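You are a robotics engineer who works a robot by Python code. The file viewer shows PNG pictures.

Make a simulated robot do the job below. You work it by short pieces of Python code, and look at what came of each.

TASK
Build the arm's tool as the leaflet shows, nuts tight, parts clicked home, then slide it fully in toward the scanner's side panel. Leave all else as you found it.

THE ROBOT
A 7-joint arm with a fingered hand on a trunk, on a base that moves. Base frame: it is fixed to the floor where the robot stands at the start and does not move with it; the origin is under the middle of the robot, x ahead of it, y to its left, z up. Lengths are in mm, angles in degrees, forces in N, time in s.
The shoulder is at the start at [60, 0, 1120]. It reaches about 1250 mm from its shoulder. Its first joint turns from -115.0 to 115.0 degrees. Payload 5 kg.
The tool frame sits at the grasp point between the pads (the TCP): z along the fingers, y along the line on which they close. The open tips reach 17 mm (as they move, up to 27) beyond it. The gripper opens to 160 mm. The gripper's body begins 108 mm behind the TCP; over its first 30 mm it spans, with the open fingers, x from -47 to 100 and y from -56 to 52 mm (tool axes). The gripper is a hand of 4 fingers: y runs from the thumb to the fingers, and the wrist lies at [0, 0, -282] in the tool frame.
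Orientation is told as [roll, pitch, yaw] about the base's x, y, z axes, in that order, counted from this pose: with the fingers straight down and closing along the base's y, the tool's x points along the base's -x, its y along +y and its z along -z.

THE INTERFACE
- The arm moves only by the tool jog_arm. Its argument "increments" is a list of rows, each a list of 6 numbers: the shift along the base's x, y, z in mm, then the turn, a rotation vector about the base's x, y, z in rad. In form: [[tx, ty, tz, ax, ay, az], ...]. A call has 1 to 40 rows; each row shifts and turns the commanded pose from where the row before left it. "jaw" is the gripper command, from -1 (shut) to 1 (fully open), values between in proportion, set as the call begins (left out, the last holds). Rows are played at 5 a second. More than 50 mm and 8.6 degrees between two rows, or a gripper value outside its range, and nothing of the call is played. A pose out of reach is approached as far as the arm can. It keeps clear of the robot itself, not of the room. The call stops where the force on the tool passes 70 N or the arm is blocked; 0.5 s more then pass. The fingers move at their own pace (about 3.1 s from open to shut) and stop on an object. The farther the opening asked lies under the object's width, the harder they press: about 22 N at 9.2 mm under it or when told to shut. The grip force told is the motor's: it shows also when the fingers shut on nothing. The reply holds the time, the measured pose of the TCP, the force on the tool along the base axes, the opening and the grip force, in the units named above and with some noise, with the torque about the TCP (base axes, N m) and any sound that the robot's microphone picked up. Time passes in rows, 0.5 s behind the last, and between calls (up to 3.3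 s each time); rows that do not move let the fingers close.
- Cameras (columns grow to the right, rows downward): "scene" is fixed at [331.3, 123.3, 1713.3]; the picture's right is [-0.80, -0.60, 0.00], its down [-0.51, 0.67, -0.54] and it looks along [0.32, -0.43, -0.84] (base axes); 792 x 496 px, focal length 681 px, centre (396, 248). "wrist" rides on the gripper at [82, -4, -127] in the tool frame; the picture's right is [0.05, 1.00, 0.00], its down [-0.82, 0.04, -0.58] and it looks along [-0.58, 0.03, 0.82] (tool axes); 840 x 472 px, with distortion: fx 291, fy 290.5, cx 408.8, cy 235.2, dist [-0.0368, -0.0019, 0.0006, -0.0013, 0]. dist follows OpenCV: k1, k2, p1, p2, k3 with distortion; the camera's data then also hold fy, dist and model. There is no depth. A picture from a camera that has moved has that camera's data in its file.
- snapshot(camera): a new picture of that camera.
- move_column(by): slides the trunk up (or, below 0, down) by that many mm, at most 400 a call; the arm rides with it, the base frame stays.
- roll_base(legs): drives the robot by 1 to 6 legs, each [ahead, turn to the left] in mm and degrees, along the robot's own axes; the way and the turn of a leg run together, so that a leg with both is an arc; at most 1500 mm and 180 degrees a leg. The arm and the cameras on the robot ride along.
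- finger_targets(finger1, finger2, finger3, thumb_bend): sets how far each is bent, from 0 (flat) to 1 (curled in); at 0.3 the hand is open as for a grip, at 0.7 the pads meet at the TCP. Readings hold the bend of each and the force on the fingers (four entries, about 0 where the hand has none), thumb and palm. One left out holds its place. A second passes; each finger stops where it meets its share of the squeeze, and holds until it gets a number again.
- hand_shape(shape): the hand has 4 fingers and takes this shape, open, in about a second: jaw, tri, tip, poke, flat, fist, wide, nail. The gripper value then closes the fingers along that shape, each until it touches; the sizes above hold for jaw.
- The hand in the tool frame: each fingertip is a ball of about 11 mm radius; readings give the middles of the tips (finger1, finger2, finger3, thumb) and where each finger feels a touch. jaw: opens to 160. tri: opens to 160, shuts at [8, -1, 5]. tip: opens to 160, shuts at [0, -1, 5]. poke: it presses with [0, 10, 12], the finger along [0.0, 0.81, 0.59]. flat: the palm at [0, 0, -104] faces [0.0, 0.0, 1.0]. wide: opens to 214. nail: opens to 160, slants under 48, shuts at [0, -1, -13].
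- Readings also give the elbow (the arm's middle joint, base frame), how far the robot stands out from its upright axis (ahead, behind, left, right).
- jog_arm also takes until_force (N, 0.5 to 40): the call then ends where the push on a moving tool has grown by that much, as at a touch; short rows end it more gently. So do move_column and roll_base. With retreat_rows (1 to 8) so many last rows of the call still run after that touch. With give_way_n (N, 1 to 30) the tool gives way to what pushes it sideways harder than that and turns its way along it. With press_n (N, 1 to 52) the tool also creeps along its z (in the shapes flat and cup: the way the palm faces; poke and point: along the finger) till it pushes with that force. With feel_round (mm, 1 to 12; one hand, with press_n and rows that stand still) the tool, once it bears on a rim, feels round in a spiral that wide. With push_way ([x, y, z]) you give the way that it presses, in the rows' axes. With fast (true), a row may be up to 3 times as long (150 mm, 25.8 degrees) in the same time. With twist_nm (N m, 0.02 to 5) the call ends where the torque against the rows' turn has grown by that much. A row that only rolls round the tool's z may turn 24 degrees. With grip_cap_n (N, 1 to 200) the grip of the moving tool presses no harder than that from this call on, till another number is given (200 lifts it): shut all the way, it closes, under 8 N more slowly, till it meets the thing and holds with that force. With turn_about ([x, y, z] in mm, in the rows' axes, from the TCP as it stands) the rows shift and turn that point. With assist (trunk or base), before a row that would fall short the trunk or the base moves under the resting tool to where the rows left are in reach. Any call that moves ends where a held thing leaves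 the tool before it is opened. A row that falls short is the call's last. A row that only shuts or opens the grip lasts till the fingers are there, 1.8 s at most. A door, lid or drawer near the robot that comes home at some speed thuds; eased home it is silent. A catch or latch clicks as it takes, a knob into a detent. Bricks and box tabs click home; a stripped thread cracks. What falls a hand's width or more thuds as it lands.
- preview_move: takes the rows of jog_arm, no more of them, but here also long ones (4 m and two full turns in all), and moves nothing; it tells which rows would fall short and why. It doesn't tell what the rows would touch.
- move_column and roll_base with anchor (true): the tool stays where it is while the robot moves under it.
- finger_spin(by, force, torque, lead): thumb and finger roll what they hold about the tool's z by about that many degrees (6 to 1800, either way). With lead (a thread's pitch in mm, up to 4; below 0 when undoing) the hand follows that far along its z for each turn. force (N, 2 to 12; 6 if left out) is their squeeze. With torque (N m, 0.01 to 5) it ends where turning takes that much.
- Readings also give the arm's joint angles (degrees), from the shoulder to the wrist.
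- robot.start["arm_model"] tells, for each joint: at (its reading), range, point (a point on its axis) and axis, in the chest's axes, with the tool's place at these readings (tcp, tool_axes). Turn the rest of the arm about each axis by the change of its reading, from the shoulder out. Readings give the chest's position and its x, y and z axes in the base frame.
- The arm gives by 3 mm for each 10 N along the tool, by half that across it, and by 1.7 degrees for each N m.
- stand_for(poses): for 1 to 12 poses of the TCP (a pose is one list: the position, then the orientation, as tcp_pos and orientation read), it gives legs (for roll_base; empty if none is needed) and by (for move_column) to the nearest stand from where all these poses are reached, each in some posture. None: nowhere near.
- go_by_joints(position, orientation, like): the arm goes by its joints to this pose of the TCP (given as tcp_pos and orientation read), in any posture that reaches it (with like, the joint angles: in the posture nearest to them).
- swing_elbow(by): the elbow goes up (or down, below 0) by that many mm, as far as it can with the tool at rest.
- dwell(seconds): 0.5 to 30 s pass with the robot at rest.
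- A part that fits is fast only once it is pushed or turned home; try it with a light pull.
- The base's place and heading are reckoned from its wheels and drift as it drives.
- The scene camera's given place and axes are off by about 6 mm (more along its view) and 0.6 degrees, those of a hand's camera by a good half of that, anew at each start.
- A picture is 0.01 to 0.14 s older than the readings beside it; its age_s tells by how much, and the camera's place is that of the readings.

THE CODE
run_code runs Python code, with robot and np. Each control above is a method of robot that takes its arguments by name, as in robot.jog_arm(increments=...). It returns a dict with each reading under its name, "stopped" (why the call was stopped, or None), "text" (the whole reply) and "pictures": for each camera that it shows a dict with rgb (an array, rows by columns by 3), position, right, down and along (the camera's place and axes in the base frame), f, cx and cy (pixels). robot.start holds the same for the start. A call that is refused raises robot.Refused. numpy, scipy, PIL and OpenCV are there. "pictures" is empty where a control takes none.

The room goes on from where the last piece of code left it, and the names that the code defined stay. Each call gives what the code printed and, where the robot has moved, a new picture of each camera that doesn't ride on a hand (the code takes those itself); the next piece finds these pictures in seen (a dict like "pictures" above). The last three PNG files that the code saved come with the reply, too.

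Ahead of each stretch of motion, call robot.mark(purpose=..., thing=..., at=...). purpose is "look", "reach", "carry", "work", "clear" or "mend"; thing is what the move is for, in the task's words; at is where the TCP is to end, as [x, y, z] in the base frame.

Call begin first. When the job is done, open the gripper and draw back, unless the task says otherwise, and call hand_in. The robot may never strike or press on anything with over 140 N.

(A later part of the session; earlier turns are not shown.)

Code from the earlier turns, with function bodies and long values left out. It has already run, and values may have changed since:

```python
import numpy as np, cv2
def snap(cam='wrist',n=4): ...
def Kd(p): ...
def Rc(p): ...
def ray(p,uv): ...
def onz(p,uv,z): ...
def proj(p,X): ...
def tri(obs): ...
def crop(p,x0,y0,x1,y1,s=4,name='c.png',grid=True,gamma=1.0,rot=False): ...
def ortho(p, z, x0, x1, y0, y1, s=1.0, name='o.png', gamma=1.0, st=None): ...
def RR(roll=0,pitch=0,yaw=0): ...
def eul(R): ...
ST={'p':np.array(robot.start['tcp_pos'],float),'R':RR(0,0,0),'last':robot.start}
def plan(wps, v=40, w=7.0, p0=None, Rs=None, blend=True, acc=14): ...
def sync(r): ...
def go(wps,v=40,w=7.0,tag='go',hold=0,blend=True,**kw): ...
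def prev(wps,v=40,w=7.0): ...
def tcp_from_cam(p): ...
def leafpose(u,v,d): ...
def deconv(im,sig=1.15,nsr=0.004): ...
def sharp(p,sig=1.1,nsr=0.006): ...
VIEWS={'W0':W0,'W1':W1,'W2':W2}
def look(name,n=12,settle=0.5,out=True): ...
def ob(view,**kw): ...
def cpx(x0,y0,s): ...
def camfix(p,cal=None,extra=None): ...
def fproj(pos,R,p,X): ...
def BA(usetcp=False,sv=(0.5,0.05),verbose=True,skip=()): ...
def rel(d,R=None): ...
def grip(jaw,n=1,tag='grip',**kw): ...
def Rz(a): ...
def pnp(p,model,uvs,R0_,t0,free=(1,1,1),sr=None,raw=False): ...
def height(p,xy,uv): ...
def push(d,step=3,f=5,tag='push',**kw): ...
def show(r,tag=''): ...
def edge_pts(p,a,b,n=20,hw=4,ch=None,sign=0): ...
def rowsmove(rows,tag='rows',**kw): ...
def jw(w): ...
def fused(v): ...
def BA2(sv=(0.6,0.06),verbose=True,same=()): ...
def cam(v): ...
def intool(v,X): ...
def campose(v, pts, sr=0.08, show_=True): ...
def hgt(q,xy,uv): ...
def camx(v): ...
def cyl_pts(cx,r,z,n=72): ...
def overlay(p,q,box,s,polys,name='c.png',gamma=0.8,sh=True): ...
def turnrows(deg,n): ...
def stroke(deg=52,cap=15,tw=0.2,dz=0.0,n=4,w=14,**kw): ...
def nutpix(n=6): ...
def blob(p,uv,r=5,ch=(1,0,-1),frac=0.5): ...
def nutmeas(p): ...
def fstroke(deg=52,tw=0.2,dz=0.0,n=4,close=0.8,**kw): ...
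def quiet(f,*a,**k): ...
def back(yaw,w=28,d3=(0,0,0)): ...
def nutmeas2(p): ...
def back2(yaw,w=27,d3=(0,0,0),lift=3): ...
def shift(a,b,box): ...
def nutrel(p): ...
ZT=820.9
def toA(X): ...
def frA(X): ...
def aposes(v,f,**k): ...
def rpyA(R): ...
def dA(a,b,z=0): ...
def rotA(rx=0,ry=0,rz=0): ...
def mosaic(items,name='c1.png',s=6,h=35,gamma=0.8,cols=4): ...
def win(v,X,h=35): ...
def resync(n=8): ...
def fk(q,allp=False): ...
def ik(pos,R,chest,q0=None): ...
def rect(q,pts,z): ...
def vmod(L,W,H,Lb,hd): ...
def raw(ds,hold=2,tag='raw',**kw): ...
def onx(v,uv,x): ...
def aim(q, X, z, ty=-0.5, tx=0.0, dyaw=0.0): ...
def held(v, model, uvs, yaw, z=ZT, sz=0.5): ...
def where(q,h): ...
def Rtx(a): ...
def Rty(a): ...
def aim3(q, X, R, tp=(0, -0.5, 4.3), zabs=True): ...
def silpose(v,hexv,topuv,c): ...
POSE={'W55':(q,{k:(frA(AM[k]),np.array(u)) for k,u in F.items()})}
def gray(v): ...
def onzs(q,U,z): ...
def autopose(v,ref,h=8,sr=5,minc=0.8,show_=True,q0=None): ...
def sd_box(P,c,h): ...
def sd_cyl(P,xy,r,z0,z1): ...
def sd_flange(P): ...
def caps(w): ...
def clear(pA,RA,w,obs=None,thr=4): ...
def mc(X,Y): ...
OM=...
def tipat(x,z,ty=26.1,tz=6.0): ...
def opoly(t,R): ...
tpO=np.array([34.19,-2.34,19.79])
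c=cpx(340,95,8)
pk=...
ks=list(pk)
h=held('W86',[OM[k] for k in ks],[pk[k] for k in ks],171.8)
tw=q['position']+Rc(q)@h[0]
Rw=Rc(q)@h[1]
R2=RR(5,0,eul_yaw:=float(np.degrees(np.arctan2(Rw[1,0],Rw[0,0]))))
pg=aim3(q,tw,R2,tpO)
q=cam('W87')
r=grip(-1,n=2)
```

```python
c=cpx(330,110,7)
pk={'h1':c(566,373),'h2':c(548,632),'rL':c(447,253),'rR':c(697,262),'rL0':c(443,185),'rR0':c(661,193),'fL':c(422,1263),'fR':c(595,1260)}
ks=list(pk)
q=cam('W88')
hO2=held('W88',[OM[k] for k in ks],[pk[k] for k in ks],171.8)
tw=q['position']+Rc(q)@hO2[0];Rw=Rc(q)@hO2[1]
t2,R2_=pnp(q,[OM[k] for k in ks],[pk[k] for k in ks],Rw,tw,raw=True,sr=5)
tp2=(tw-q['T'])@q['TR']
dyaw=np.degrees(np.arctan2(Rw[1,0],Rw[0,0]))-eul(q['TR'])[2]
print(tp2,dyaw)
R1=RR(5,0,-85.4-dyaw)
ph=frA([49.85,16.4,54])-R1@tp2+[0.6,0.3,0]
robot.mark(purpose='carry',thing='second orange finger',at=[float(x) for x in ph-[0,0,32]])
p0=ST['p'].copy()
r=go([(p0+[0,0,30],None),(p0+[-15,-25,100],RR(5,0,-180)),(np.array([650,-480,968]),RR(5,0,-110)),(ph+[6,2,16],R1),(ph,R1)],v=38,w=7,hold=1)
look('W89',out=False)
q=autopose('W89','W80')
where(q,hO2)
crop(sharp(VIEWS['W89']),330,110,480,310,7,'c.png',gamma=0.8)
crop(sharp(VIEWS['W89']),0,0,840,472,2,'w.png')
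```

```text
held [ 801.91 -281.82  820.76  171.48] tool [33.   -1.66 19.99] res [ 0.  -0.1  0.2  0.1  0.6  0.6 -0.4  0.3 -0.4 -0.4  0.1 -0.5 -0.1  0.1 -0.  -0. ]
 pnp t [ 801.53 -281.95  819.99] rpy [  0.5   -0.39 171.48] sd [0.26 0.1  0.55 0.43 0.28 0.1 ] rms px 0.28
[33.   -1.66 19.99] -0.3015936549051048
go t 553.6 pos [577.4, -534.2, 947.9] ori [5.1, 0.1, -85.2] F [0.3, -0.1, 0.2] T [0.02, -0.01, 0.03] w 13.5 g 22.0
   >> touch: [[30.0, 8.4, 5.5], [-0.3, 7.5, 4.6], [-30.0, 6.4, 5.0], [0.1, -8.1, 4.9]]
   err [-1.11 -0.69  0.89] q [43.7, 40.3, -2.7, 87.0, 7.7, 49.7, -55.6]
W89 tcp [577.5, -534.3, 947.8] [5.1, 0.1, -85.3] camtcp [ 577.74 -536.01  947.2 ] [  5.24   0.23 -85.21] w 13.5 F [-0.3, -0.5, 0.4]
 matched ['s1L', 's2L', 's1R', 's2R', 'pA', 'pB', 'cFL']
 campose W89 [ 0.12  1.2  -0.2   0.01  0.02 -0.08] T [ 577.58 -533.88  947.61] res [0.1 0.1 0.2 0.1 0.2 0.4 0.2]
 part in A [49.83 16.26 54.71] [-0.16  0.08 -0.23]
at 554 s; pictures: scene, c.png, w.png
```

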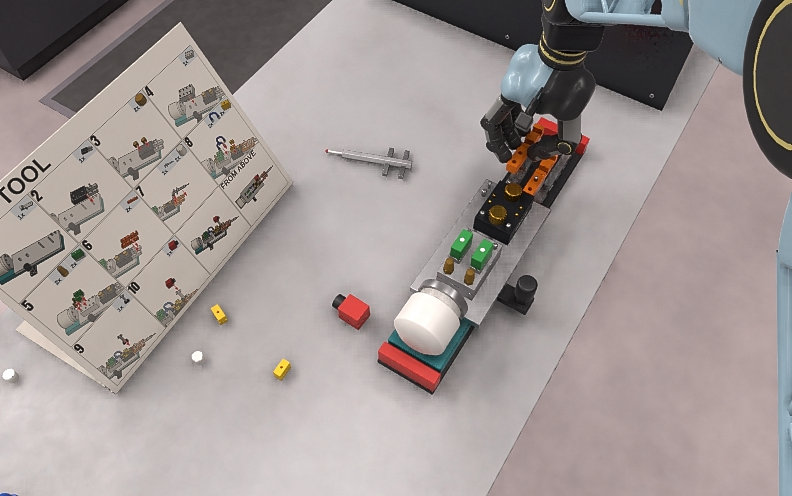

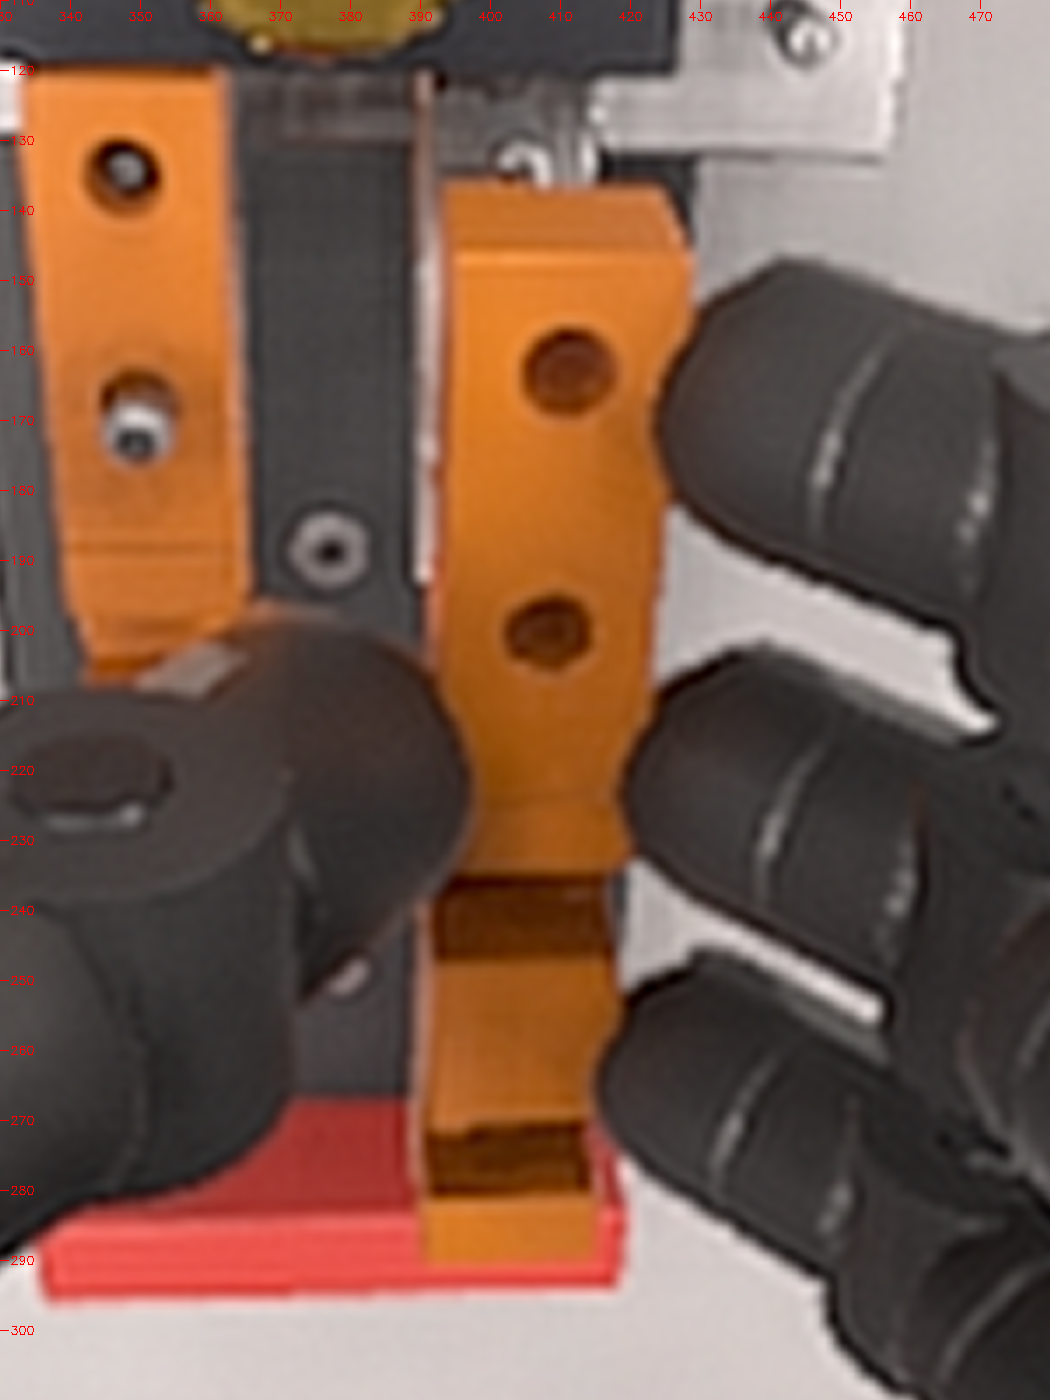

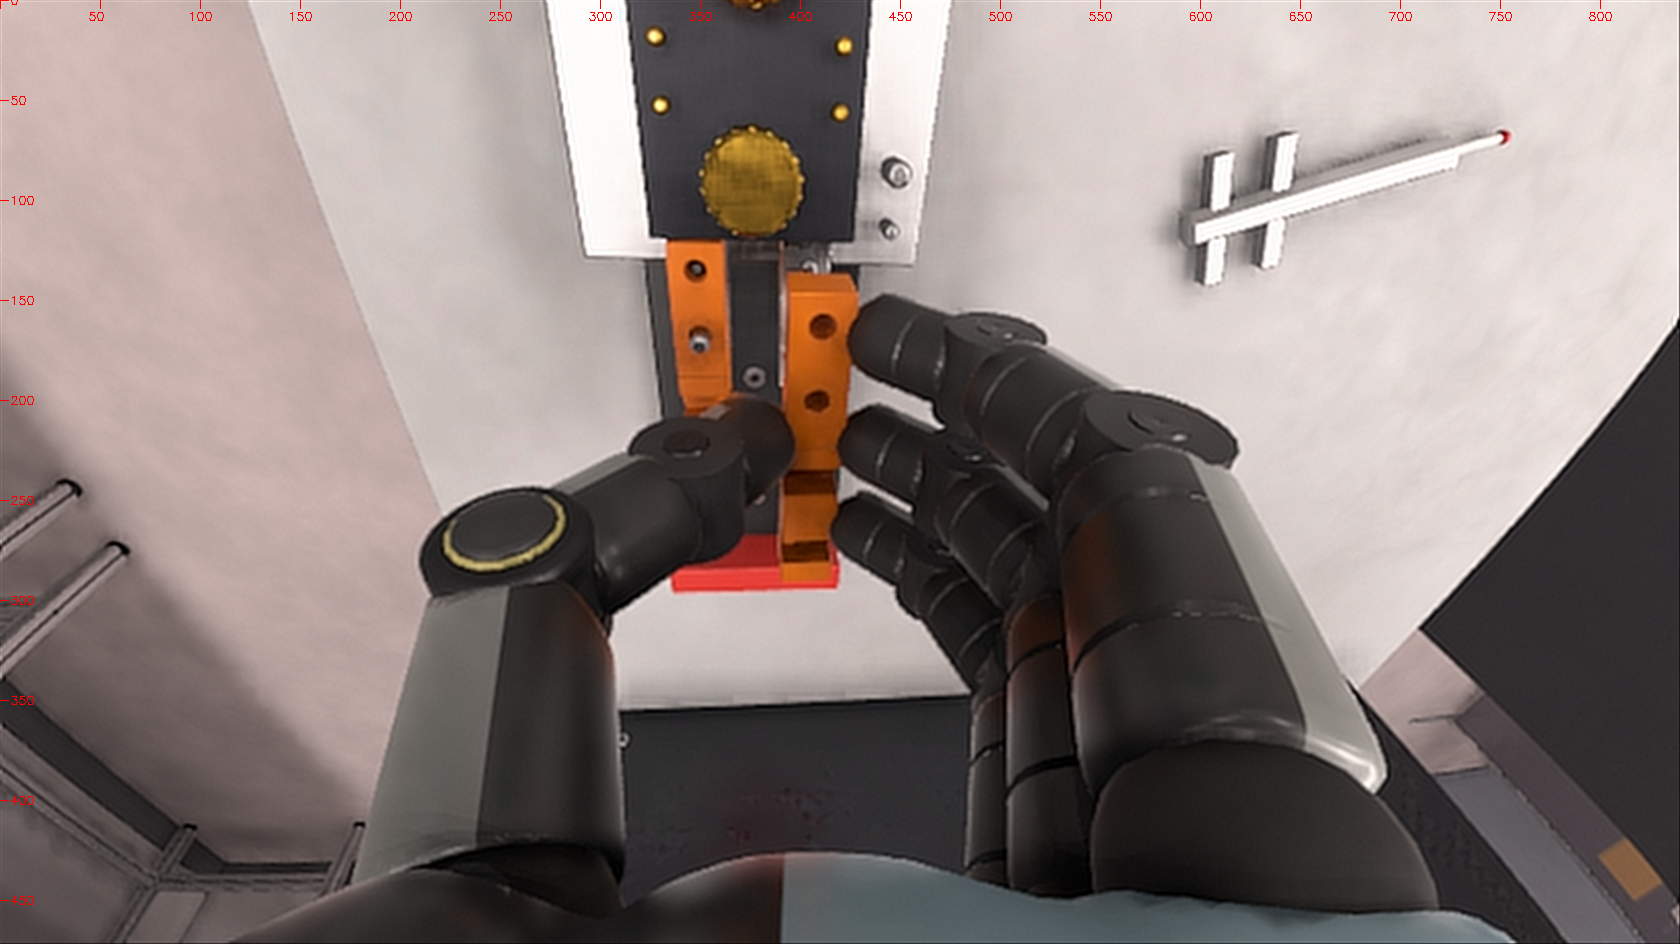

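```python
robot.mark(purpose='work',thing='second orange finger onto the jaw pins',at=[float(x) for x in ST['p']-[0,0,32]])
r=go([rel(dA(0,0.15,-16.8))],v=8,hold=1)
look('W90',out=False)
q=autopose('W90','W89')
where(q,hO2)
```

```text
go t 555.2 pos [577.7, -534.6, 929.5] ori [5.1, 0.1, -85.3] F [0.0, -0.3, 0.3] T [0.01, -0.02, 0.0] w 13.5 g 22.1
   >> touch: [[30.2, 8.1, 5.0], [0.1, 7.8, 4.4], [-30.1, 8.2, 4.5], [-0.1, -7.6, 3.5]]
   err [-0.96 -1.1  -0.71] q [43.8, 41.4, -2.6, 87.4, 7.8, 48.2, -55.7]
W90 tcp [577.8, -534.7, 929.5] [5.1, 0.1, -85.3] camtcp [ 578.98 -535.8   929.49] [  5.32   0.25 -85.3 ] w 13.5 F [0.4, -0.4, -0.5]
 matched ['s2L', 's1R', 's2R', 'pA', 'pB', 'cFL']
 campose W90 [-0.74  1.34  0.96  0.01  0.01 -0.02] T [ 577.56 -533.83  930.56] res [0.1 0.1 0.1 0.3 0.2 0.1]
 part in A [49.77 16.26 37.66] [-0.1   0.1  -0.22]
at 556 s; pictures: scene
```

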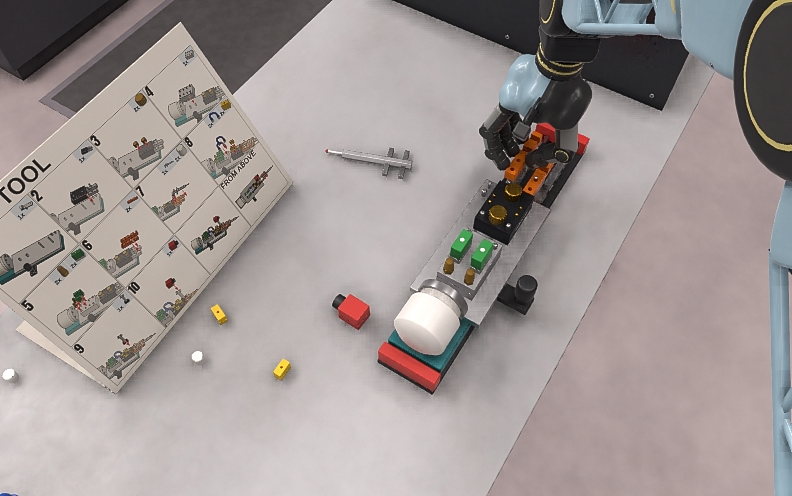

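```python
r=push(dA(0,0.1,-15.5),step=2.0,f=3)
look('W91',out=False)
q=autopose('W91','W89')
where(q,hO2)
print(ST['last']['touch'],ST['last']['finger forces'])
crop(sharp(VIEWS['W91']),310,110,480,310,7,'c.png',gamma=0.8)
```

```text
push t 558.0 pos [577.3, -533.2, 916.1] ori [5.1, 0.1, -85.3] F [1.3, -0.3, 0.6] T [-0.03, 0.03, 0.0] w 13.6 g 21.9
   >> touch: [[30.3, 7.9, 5.1], [-0.4, 7.7, 5.8], [-29.8, 7.6, 5.1], [-0.2, -8.9, 4.9]] | stopped in row 8: the force on the tool changed by as much as was asked; the commanded pose now lies on the row's line, as far along as the tool got
W91 tcp [577.3, -533.2, 916.1] [5.1, 0.1, -85.3] camtcp [ 578.77 -535.52  915.75] [  5.24   0.33 -85.31] w 13.6 F [0.5, -0.4, 1.3]
 matched ['s1L', 's2L', 's1R', 's2R', 'pA', 'pB', 'cFL']
 campose W91 [-0.02  0.52  0.21 -0.01 -0.01 -0.  ] T [ 577.96 -533.74  916.39] res [0.2 0.2 0.4 0.1 0.2 0.3 0.1]
 part in A [49.71 16.64 23.51] [-0.14  0.13 -0.21]
[[29.7, 7.8, 5.3], [-0.2, 8.6, 5.3], [-29.7, 7.2, 4.6], [-0.3, -8.9, 4.6]] [6.7, 6.7, 7.3, 0.1, 21.9, 0.0]
at 559 s; pictures: scene, c.png
```

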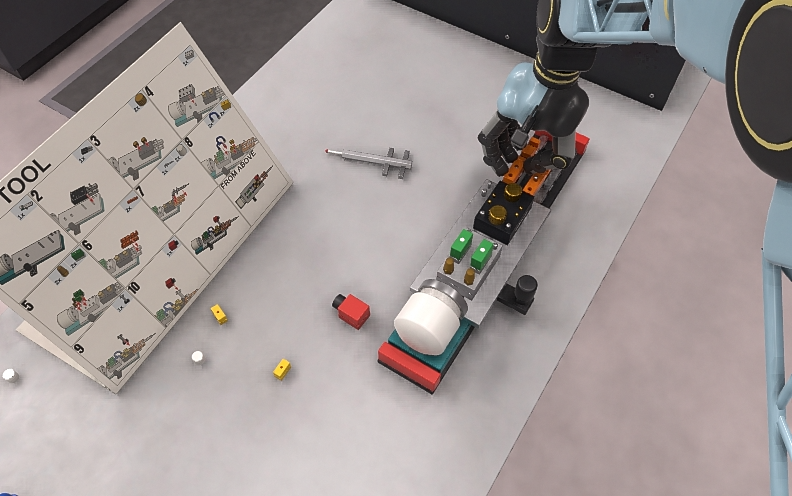

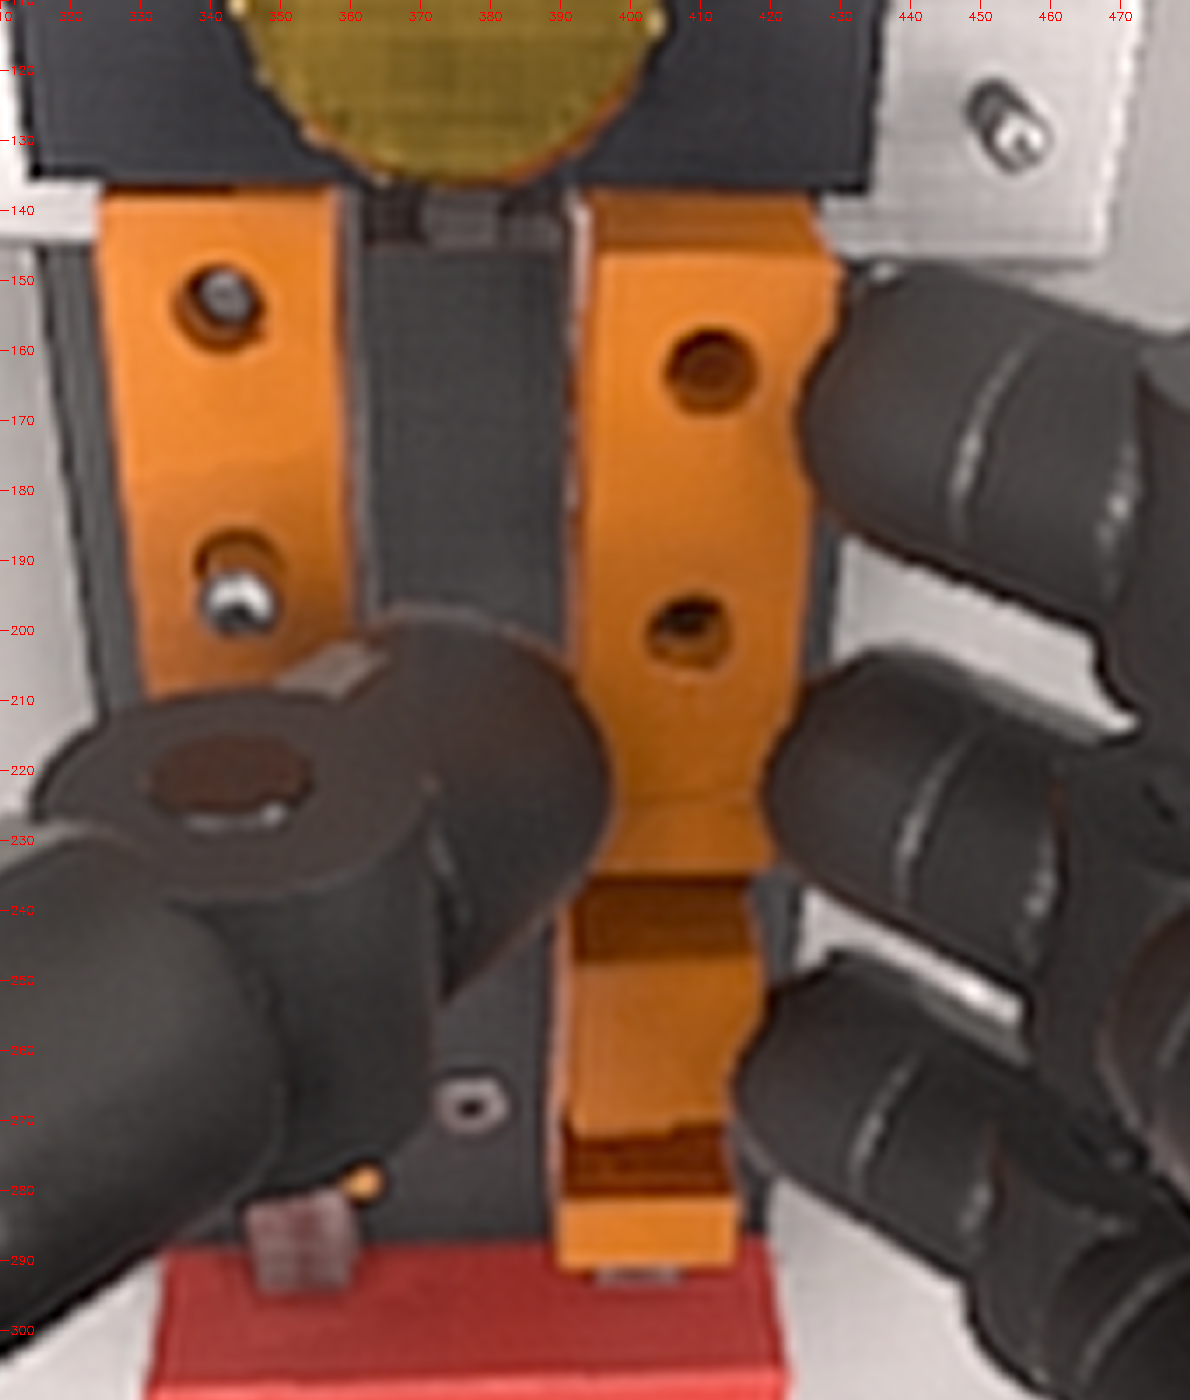

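```python
r=raw([dA(0,-0.1,-1.3)]*2,hold=2)
print(r['mean force'],r['finger forces'])
look('W92',out=False,settle=0)
q=autopose('W92','W89')
where(q,hO2)
crop(sharp(VIEWS['W92']),310,110,480,310,7,'c.png',gamma=0.8)
```

```text
raw t 559.4 pos [577.1, -533.1, 915.8] ori [5.1, 0.0, -85.3] F [0.7, -1.3, 3.3] T [-0.01, 0.08, 0.04] w 13.6 g 22.2
   >> mean force: [1.8, -1.27, 4.53] | touch: [[30.3, 7.7, 5.0], [0.2, 7.5, 5.1], [-29.8, 7.0, 4.9], [0.6, -10.5, 5.1]]
[1.8, -1.27, 4.53] [6.8, 6.7, 7.5, 0.0, 25.5, 0.0]
W92 tcp [577.1, -533.1, 915.8] [5.1, 0.0, -85.3] camtcp [ 578.66 -535.44  915.48] [  5.23   0.23 -85.31] w 13.6 F [0.7, -1.3, 3.3]
 matched ['s1L', 's2L', 's1R', 's2R', 'pA', 'pB', 'cFL']
 campose W92 [ 0.04  0.46  0.24  0.    0.   -0.01] T [ 577.83 -533.69  916.11] res [0.1 0.1 0.2 0.1 0.2 0.2 0.1]
 part in A [49.67 16.52 23.18] [-0.15  0.04 -0.22]
at 559 s; pictures: scene, c.png
```

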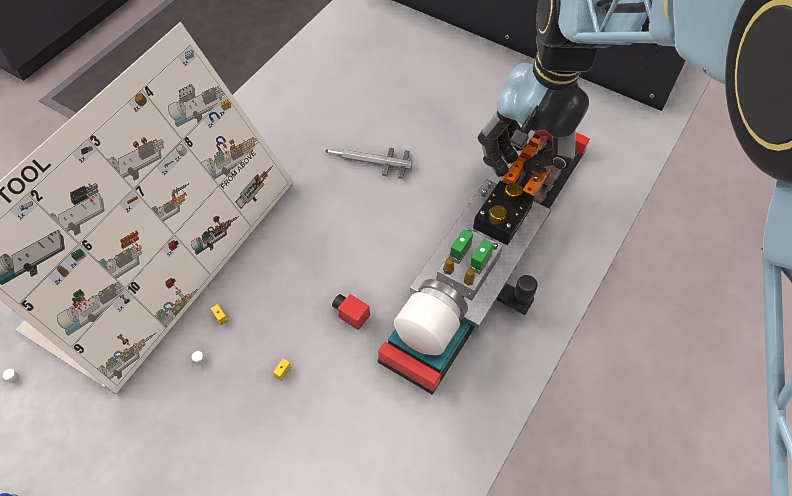

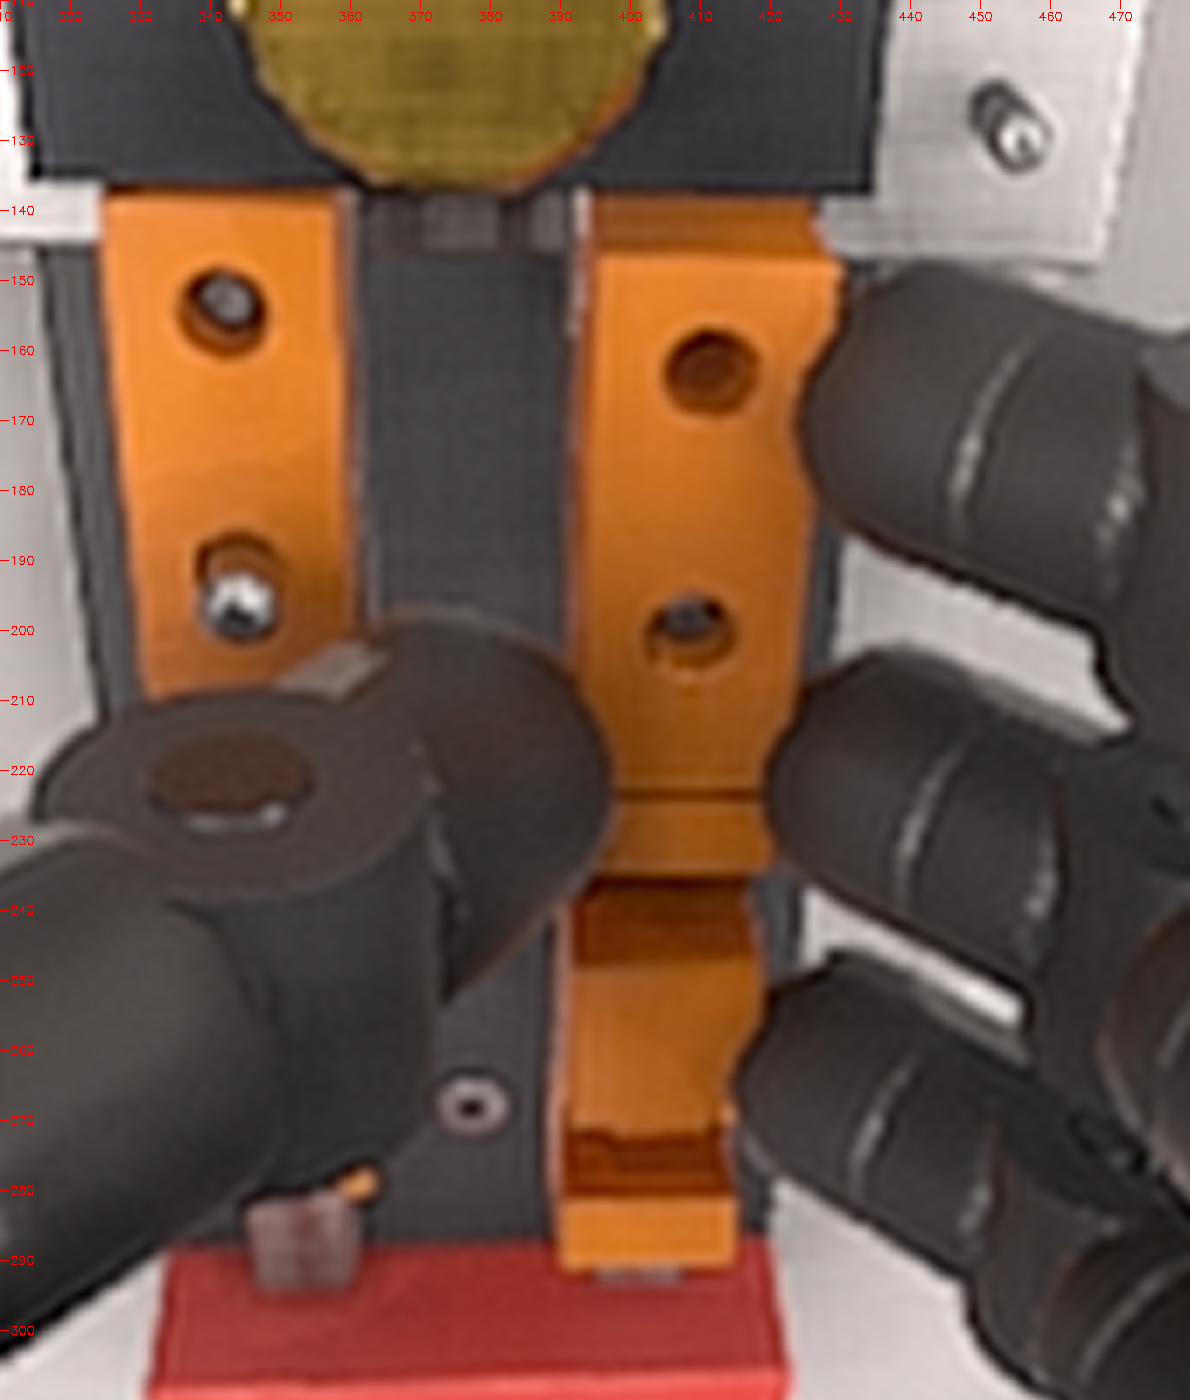

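```python
r=robot.jog_arm(increments=[[0,0,2.0,0,0,0]]);ST['p']=ST['p']+[0,0,2.0];show(r)
r=raw([[0,0,2.0],[0,0,1.5]],hold=2,jaw=jw(19))
print(r['mean force'],r['finger forces'])
look('W93',out=False,settle=0)
q=autopose('W93','W89')
crop(sharp(VIEWS['W93']),310,110,480,310,7,'c.png',gamma=0.8)
```

```text
t 559.8 pos [577.1, -533.1, 916.0] ori [5.1, -0.1, -85.3] F [1.8, -1.9, 0.9] T [-0.05, 0.02, 0.03] w 13.6 g 22.0
   >> touch: [[30.3, 8.2, 4.6], [-0.3, 8.2, 4.8], [-30.1, 7.2, 4.3], [0.2, -10.3, 4.8]]
raw t 560.7 pos [577.5, -533.1, 920.5] ori [5.3, 0.2, -85.3] F [-0.1, -0.5, -0.3] T [0.01, 0.0, 0.02] w 16.7 g 0.0
   >> mean force: [0.25, -0.39, 0.26]
[0.25, -0.39, 0.26] [0.1, 0.0, 0.2, 0.0, 0.2, 0.1]
W93 tcp [577.5, -533.1, 920.5] [5.3, 0.2, -85.3] camtcp [ 578.03 -535.22  920.11] [  5.22   0.07 -85.35] w 16.7 F [-0.1, -0.5, -0.3]
 matched ['s1L', 's2L', 's1R', 's2R', 'pA', 'pB', 'cFL']
 campose W93 [-0.25  0.49 -0.12  0.02  0.01 -0.01] T [ 577.47 -533.51  920.4 ] res [0.1 0.2 0.  0.1 0.3 0.1 0.3]
at 561 s; pictures: scene, c.png
```

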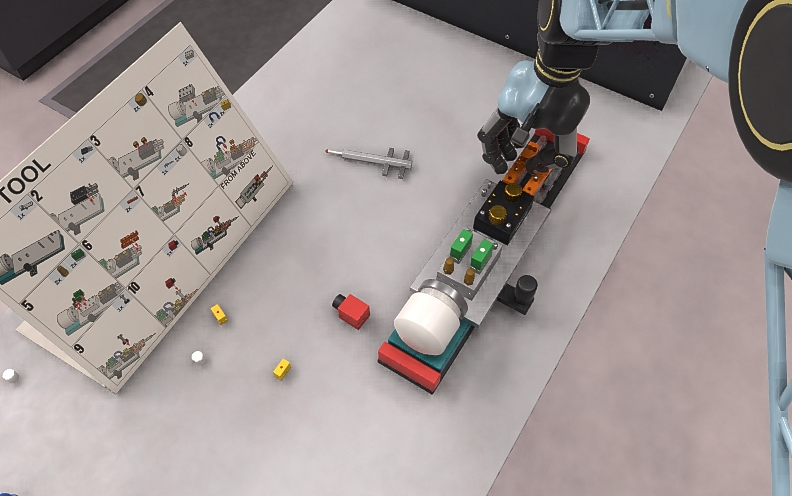

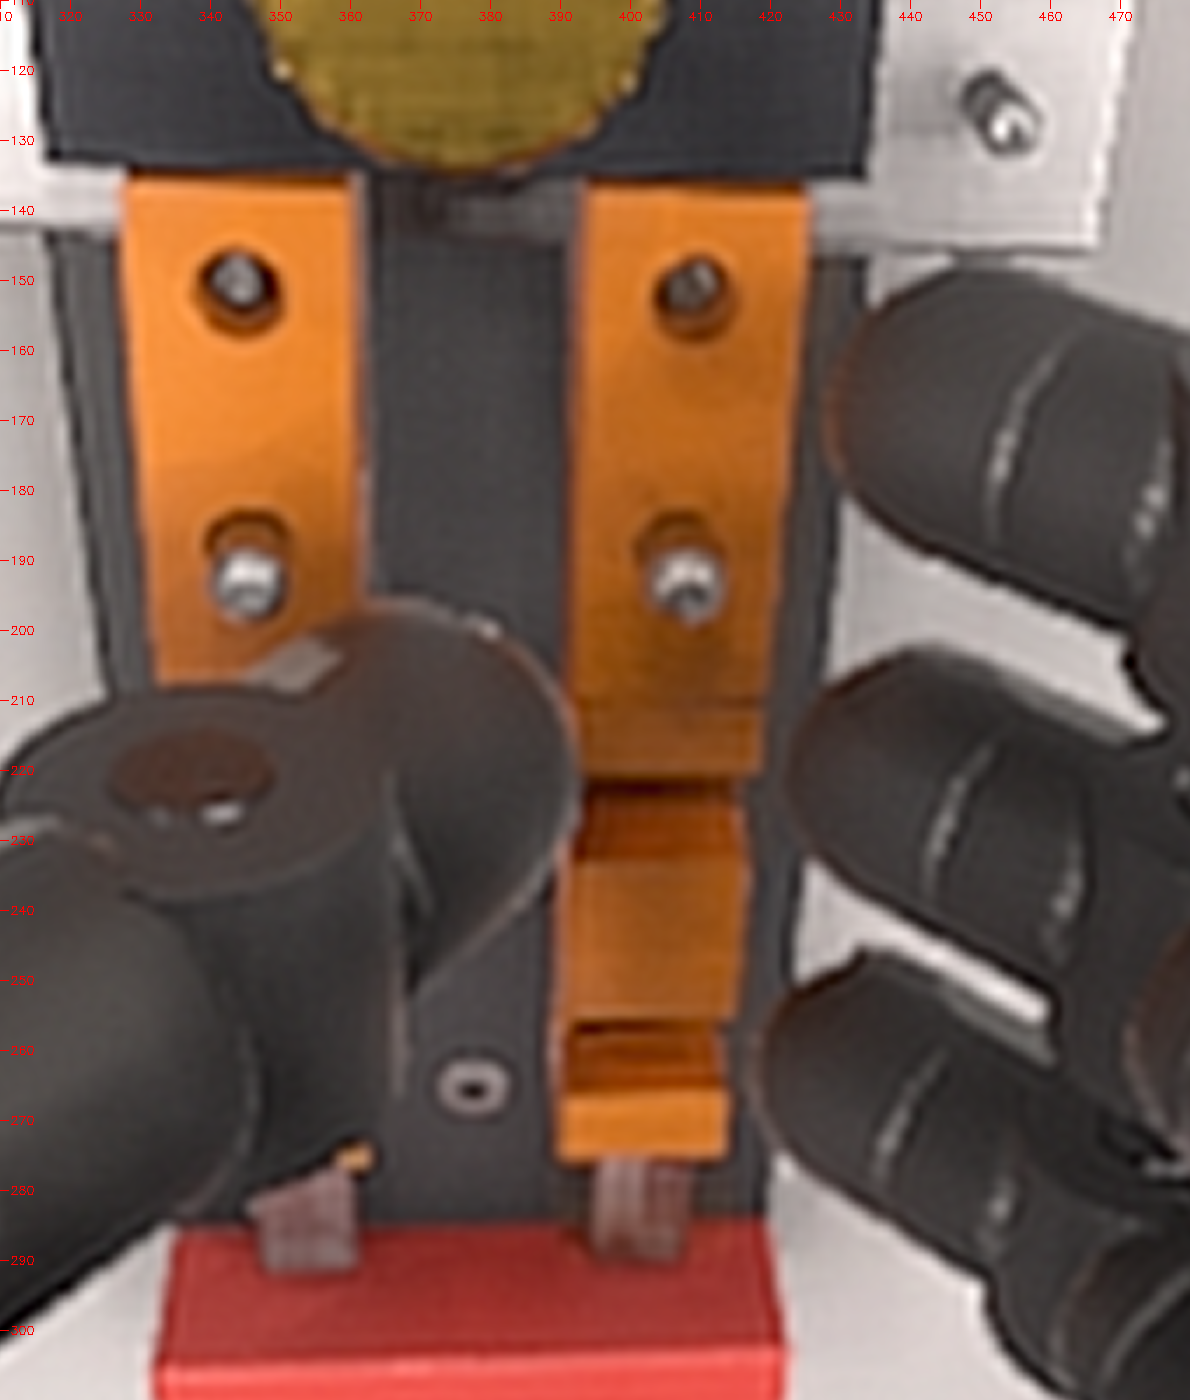

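```python
Xp=np.array([790,-462,827.])
for v in VIEWS:
    if not v.startswith('W'): continue
    try: q=cam(v)
    except Exception as e: continue
    d=Xp-q['position']
    if d@q['along']<=0: continue
    u=proj(q,Xp)[0]
    if 20<u[0]<820 and 10<u[1]<400 and np.linalg.norm(d)<420: print(v,np.round(u),round(np.linalg.norm(d)),np.round(q['position']),end=' | ')
crop(sharp(VIEWS['W89']),575,50,770,160,8,'c.png',gamma=1.6)
crop(sharp(VIEWS['W93']),600,50,840,200,7,'c1.png',gamma=1.6)
```

```text
W1 [376. 301.] 416 [ 478. -448. 1102.] | W6 [632. 185.] 370 [ 550. -367. 1091.] | W7 [680. 213.] 331 [ 546. -369. 1031.] | W8 [681. 213.] 331 [ 546. -369. 1031.] | W9 [682. 215.] 331 [ 545. -368. 1029.] | W10 [628. 174.] 390 [ 556. -337. 1113.] | W15 [99. 88.] 328 [ 561. -513. 1056.] | W23 [654. 187.] 261 [ 977. -499. 1005.] | W24 [700. 220.] 237 [ 979. -499.  965.] | W30 [605. 287.] 398 [ 539. -255. 1057.] | W31 [621. 305.] 380 [ 539. -257. 1026.] | W32 [621. 304.] 381 [ 539. -256. 1026.] | W33 [620. 305.] 381 [ 539. -256. 1027.] | W34 [619. 303.] 383 [ 539. -256. 1029.] | W35 [622. 308.] 378 [ 540. -256. 1022.] | W36 [632. 281.] 411 [ 512. -267. 1059.] | W37 [627. 280.] 405 [ 511. -269. 1048.] | W41 [611. 269.] 417 [ 522. -267. 1080.] | W42 [625. 277.] 408 [ 521. -265. 1064.] | W43 [625. 279.] 405 [ 523. -266. 1060.] | W66 [636. 194.] 410 [ 577. -231. 1090.] | W67 [649. 207.] 395 [ 580. -228. 1066.] | W68 [656. 208.] 389 [ 578. -232. 1058.] | W69 [660. 211.] 386 [ 580. -231. 1053.] | W70 [658. 201.] 413 [ 562. -223. 1076.] | W80 [681.  95.] 365 [ 523. -454. 1075.] | W81 [696.  99.] 354 [ 523. -456. 1060.] | W82 [698. 103.] 352 [ 523. -454. 1056.] | W83 [698. 101.] 350 [ 525. -455. 1055.] | W84 [724. 109.] 337 [ 524. -455. 1033.] | W85 [725. 108.] 335 [ 525. -455. 1031.] | W86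 [669. 119.] 266 [ 852. -276. 1007.] | W87 [724. 143.] 244 [ 855. -274.  968.] | W88 [725. 143.] 243 [ 855. -274.  967.] | W89 [650.  94.] 341 [ 556. -452. 1074.] | W90 [666.  98.] 327 [ 557. -452. 1056.] | W91 [679. 104.] 318 [ 556. -451. 1043.] | W92 [680. 104.] 318 [ 556. -451. 1042.] | W93 [675. 102.] 321 [ 556. -451. 1047.] |
at 561 s; pictures: c.png, c1.png
```

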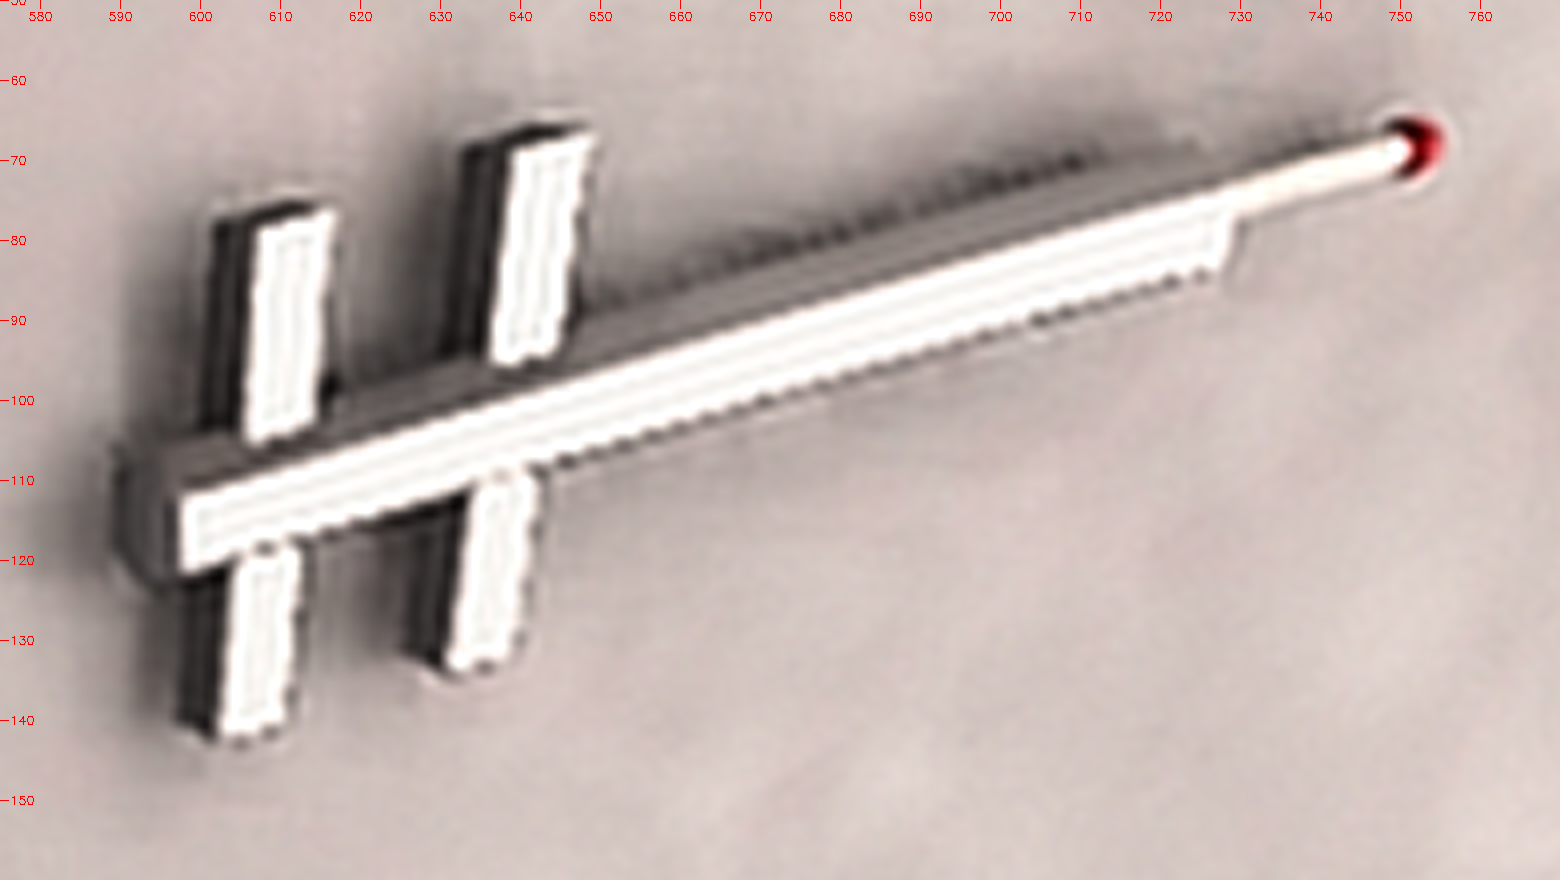

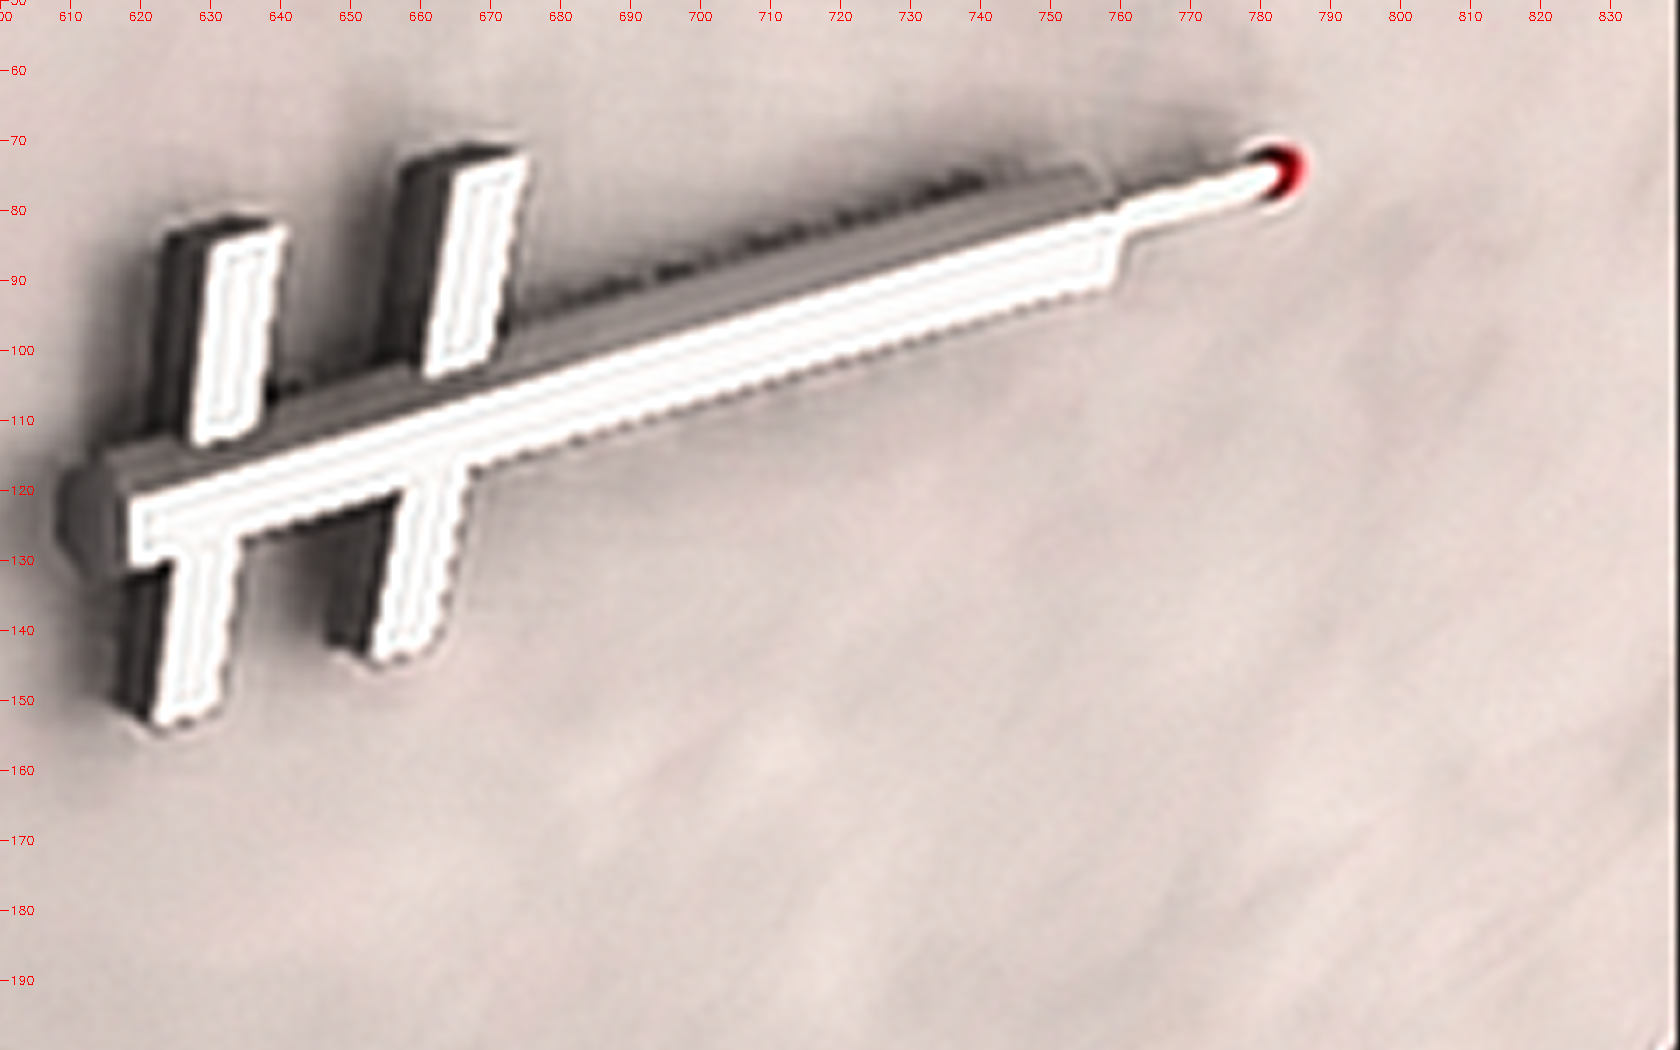

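```python
a=cpx(575,50,8);b=cpx(610,0,7)
qa=POSE['W89'][0];qb=cam('W86')
PP={'Ar+':(a(255,225),b(222,1303)),'At+':(a(335,210),b(216,1245)),'Ar-':(a(218,735),b(738,1052)),'At-':(a(290,722),b(738,992)),
'Br+':(a(510,148),b(205,1097)),'Bt+':(a(595,132),b(198,1032)),'Br-':(a(447,668),b(752,820)),'Bt-':(a(520,657),b(757,752)),
'Sr+':(a(180,497),b(473,1277)),'Sr-':(a(180,575),b(547,1245)),'St+':(a(1237,195),b(462,85)),'St-':(a(1222,268),b(548,35))}
PX={}
for k,(u,v) in PP.items():
    X,e=tri([(qa,u),(qb,v)]);PX[k]=X;print(k,X,e)
cA=np.mean([PX[k] for k in PX if k[0]=='A'],0);cB=np.mean([PX[k] for k in PX if k[0]=='B'],0)
d=(PX['St+']+PX['St-']-PX['Sr+']-PX['Sr-'])/2;hd=np.degrees(np.arctan2(d[1],d[0]));print(cA,cB,hd)
for k in PX: print(k,(PX[k]-[cA[0],cA[1],ZT])@Rz(hd))
print('ball',(onz(qa,a(1412,147),ZT+7)-[cA[0],cA[1],ZT])@Rz(hd))
mosaic([('W24',Xp),('W87',Xp),('W23',Xp)],'c.png',s=4,h=100,gamma=1.2,cols=2)
```

```text
Ar+ [ 741.37 -456.53  829.73] [1.35, 1.35]
At+ [ 748.83 -453.44  829.93] [0.81, 0.81]
Ar- [ 764.68 -506.43  829.84] [1.22, 1.22]
At- [ 771.74 -503.2   830.3 ] [0.48, 0.48]
Br+ [ 765.64 -445.32  829.74] [1.25, 1.25]
Bt+ [ 773.16 -441.96  830.42] [0.64, 0.64]
Br- [ 789.07 -495.26  829.73] [0.96, 0.96]
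Bt- [ 796.09 -492.2   830.56] [0.29, 0.29]
Sr+ [ 743.49 -482.05  833.61] [1.17, 1.17]
Sr- [ 746.84 -489.26  834.17] [0.78, 0.78]
St+ [ 849.98 -433.72  834.32] [0.69, 0.69]
St- [ 853.26 -440.28  834.33] [0.4, 0.4]
[ 756.65 -479.9   829.95] [ 780.99 -468.69  830.11] 24.56213814938713
Ar+ [-4.19 27.61  8.83]
At+ [ 3.88 27.32  9.03]
Ar- [ -3.73 -27.47   8.94]
At- [  4.04 -27.46   9.4 ]
Br+ [22.55 27.72  8.84]
Bt+ [30.79 27.64  9.52]
Br- [ 23.1  -27.45   8.83]
Bt- [ 30.76 -27.58   9.66]
Sr+ [-12.86   3.52  12.71]
Sr- [-12.81  -4.43  13.27]
St+ [104.08   3.21  13.42]
St- [104.34  -4.13  13.43]
ball [132.28   0.95   7.  ]
0 W24 (np.int64(600), np.int64(120), np.int64(800), np.int64(320))
1 W87 (np.int64(624), np.int64(43), np.int64(824), np.int64(243))
2 W23 (np.int64(554), np.int64(87), np.int64(754), np.int64(287))
at 561 s; pictures: c.png
```

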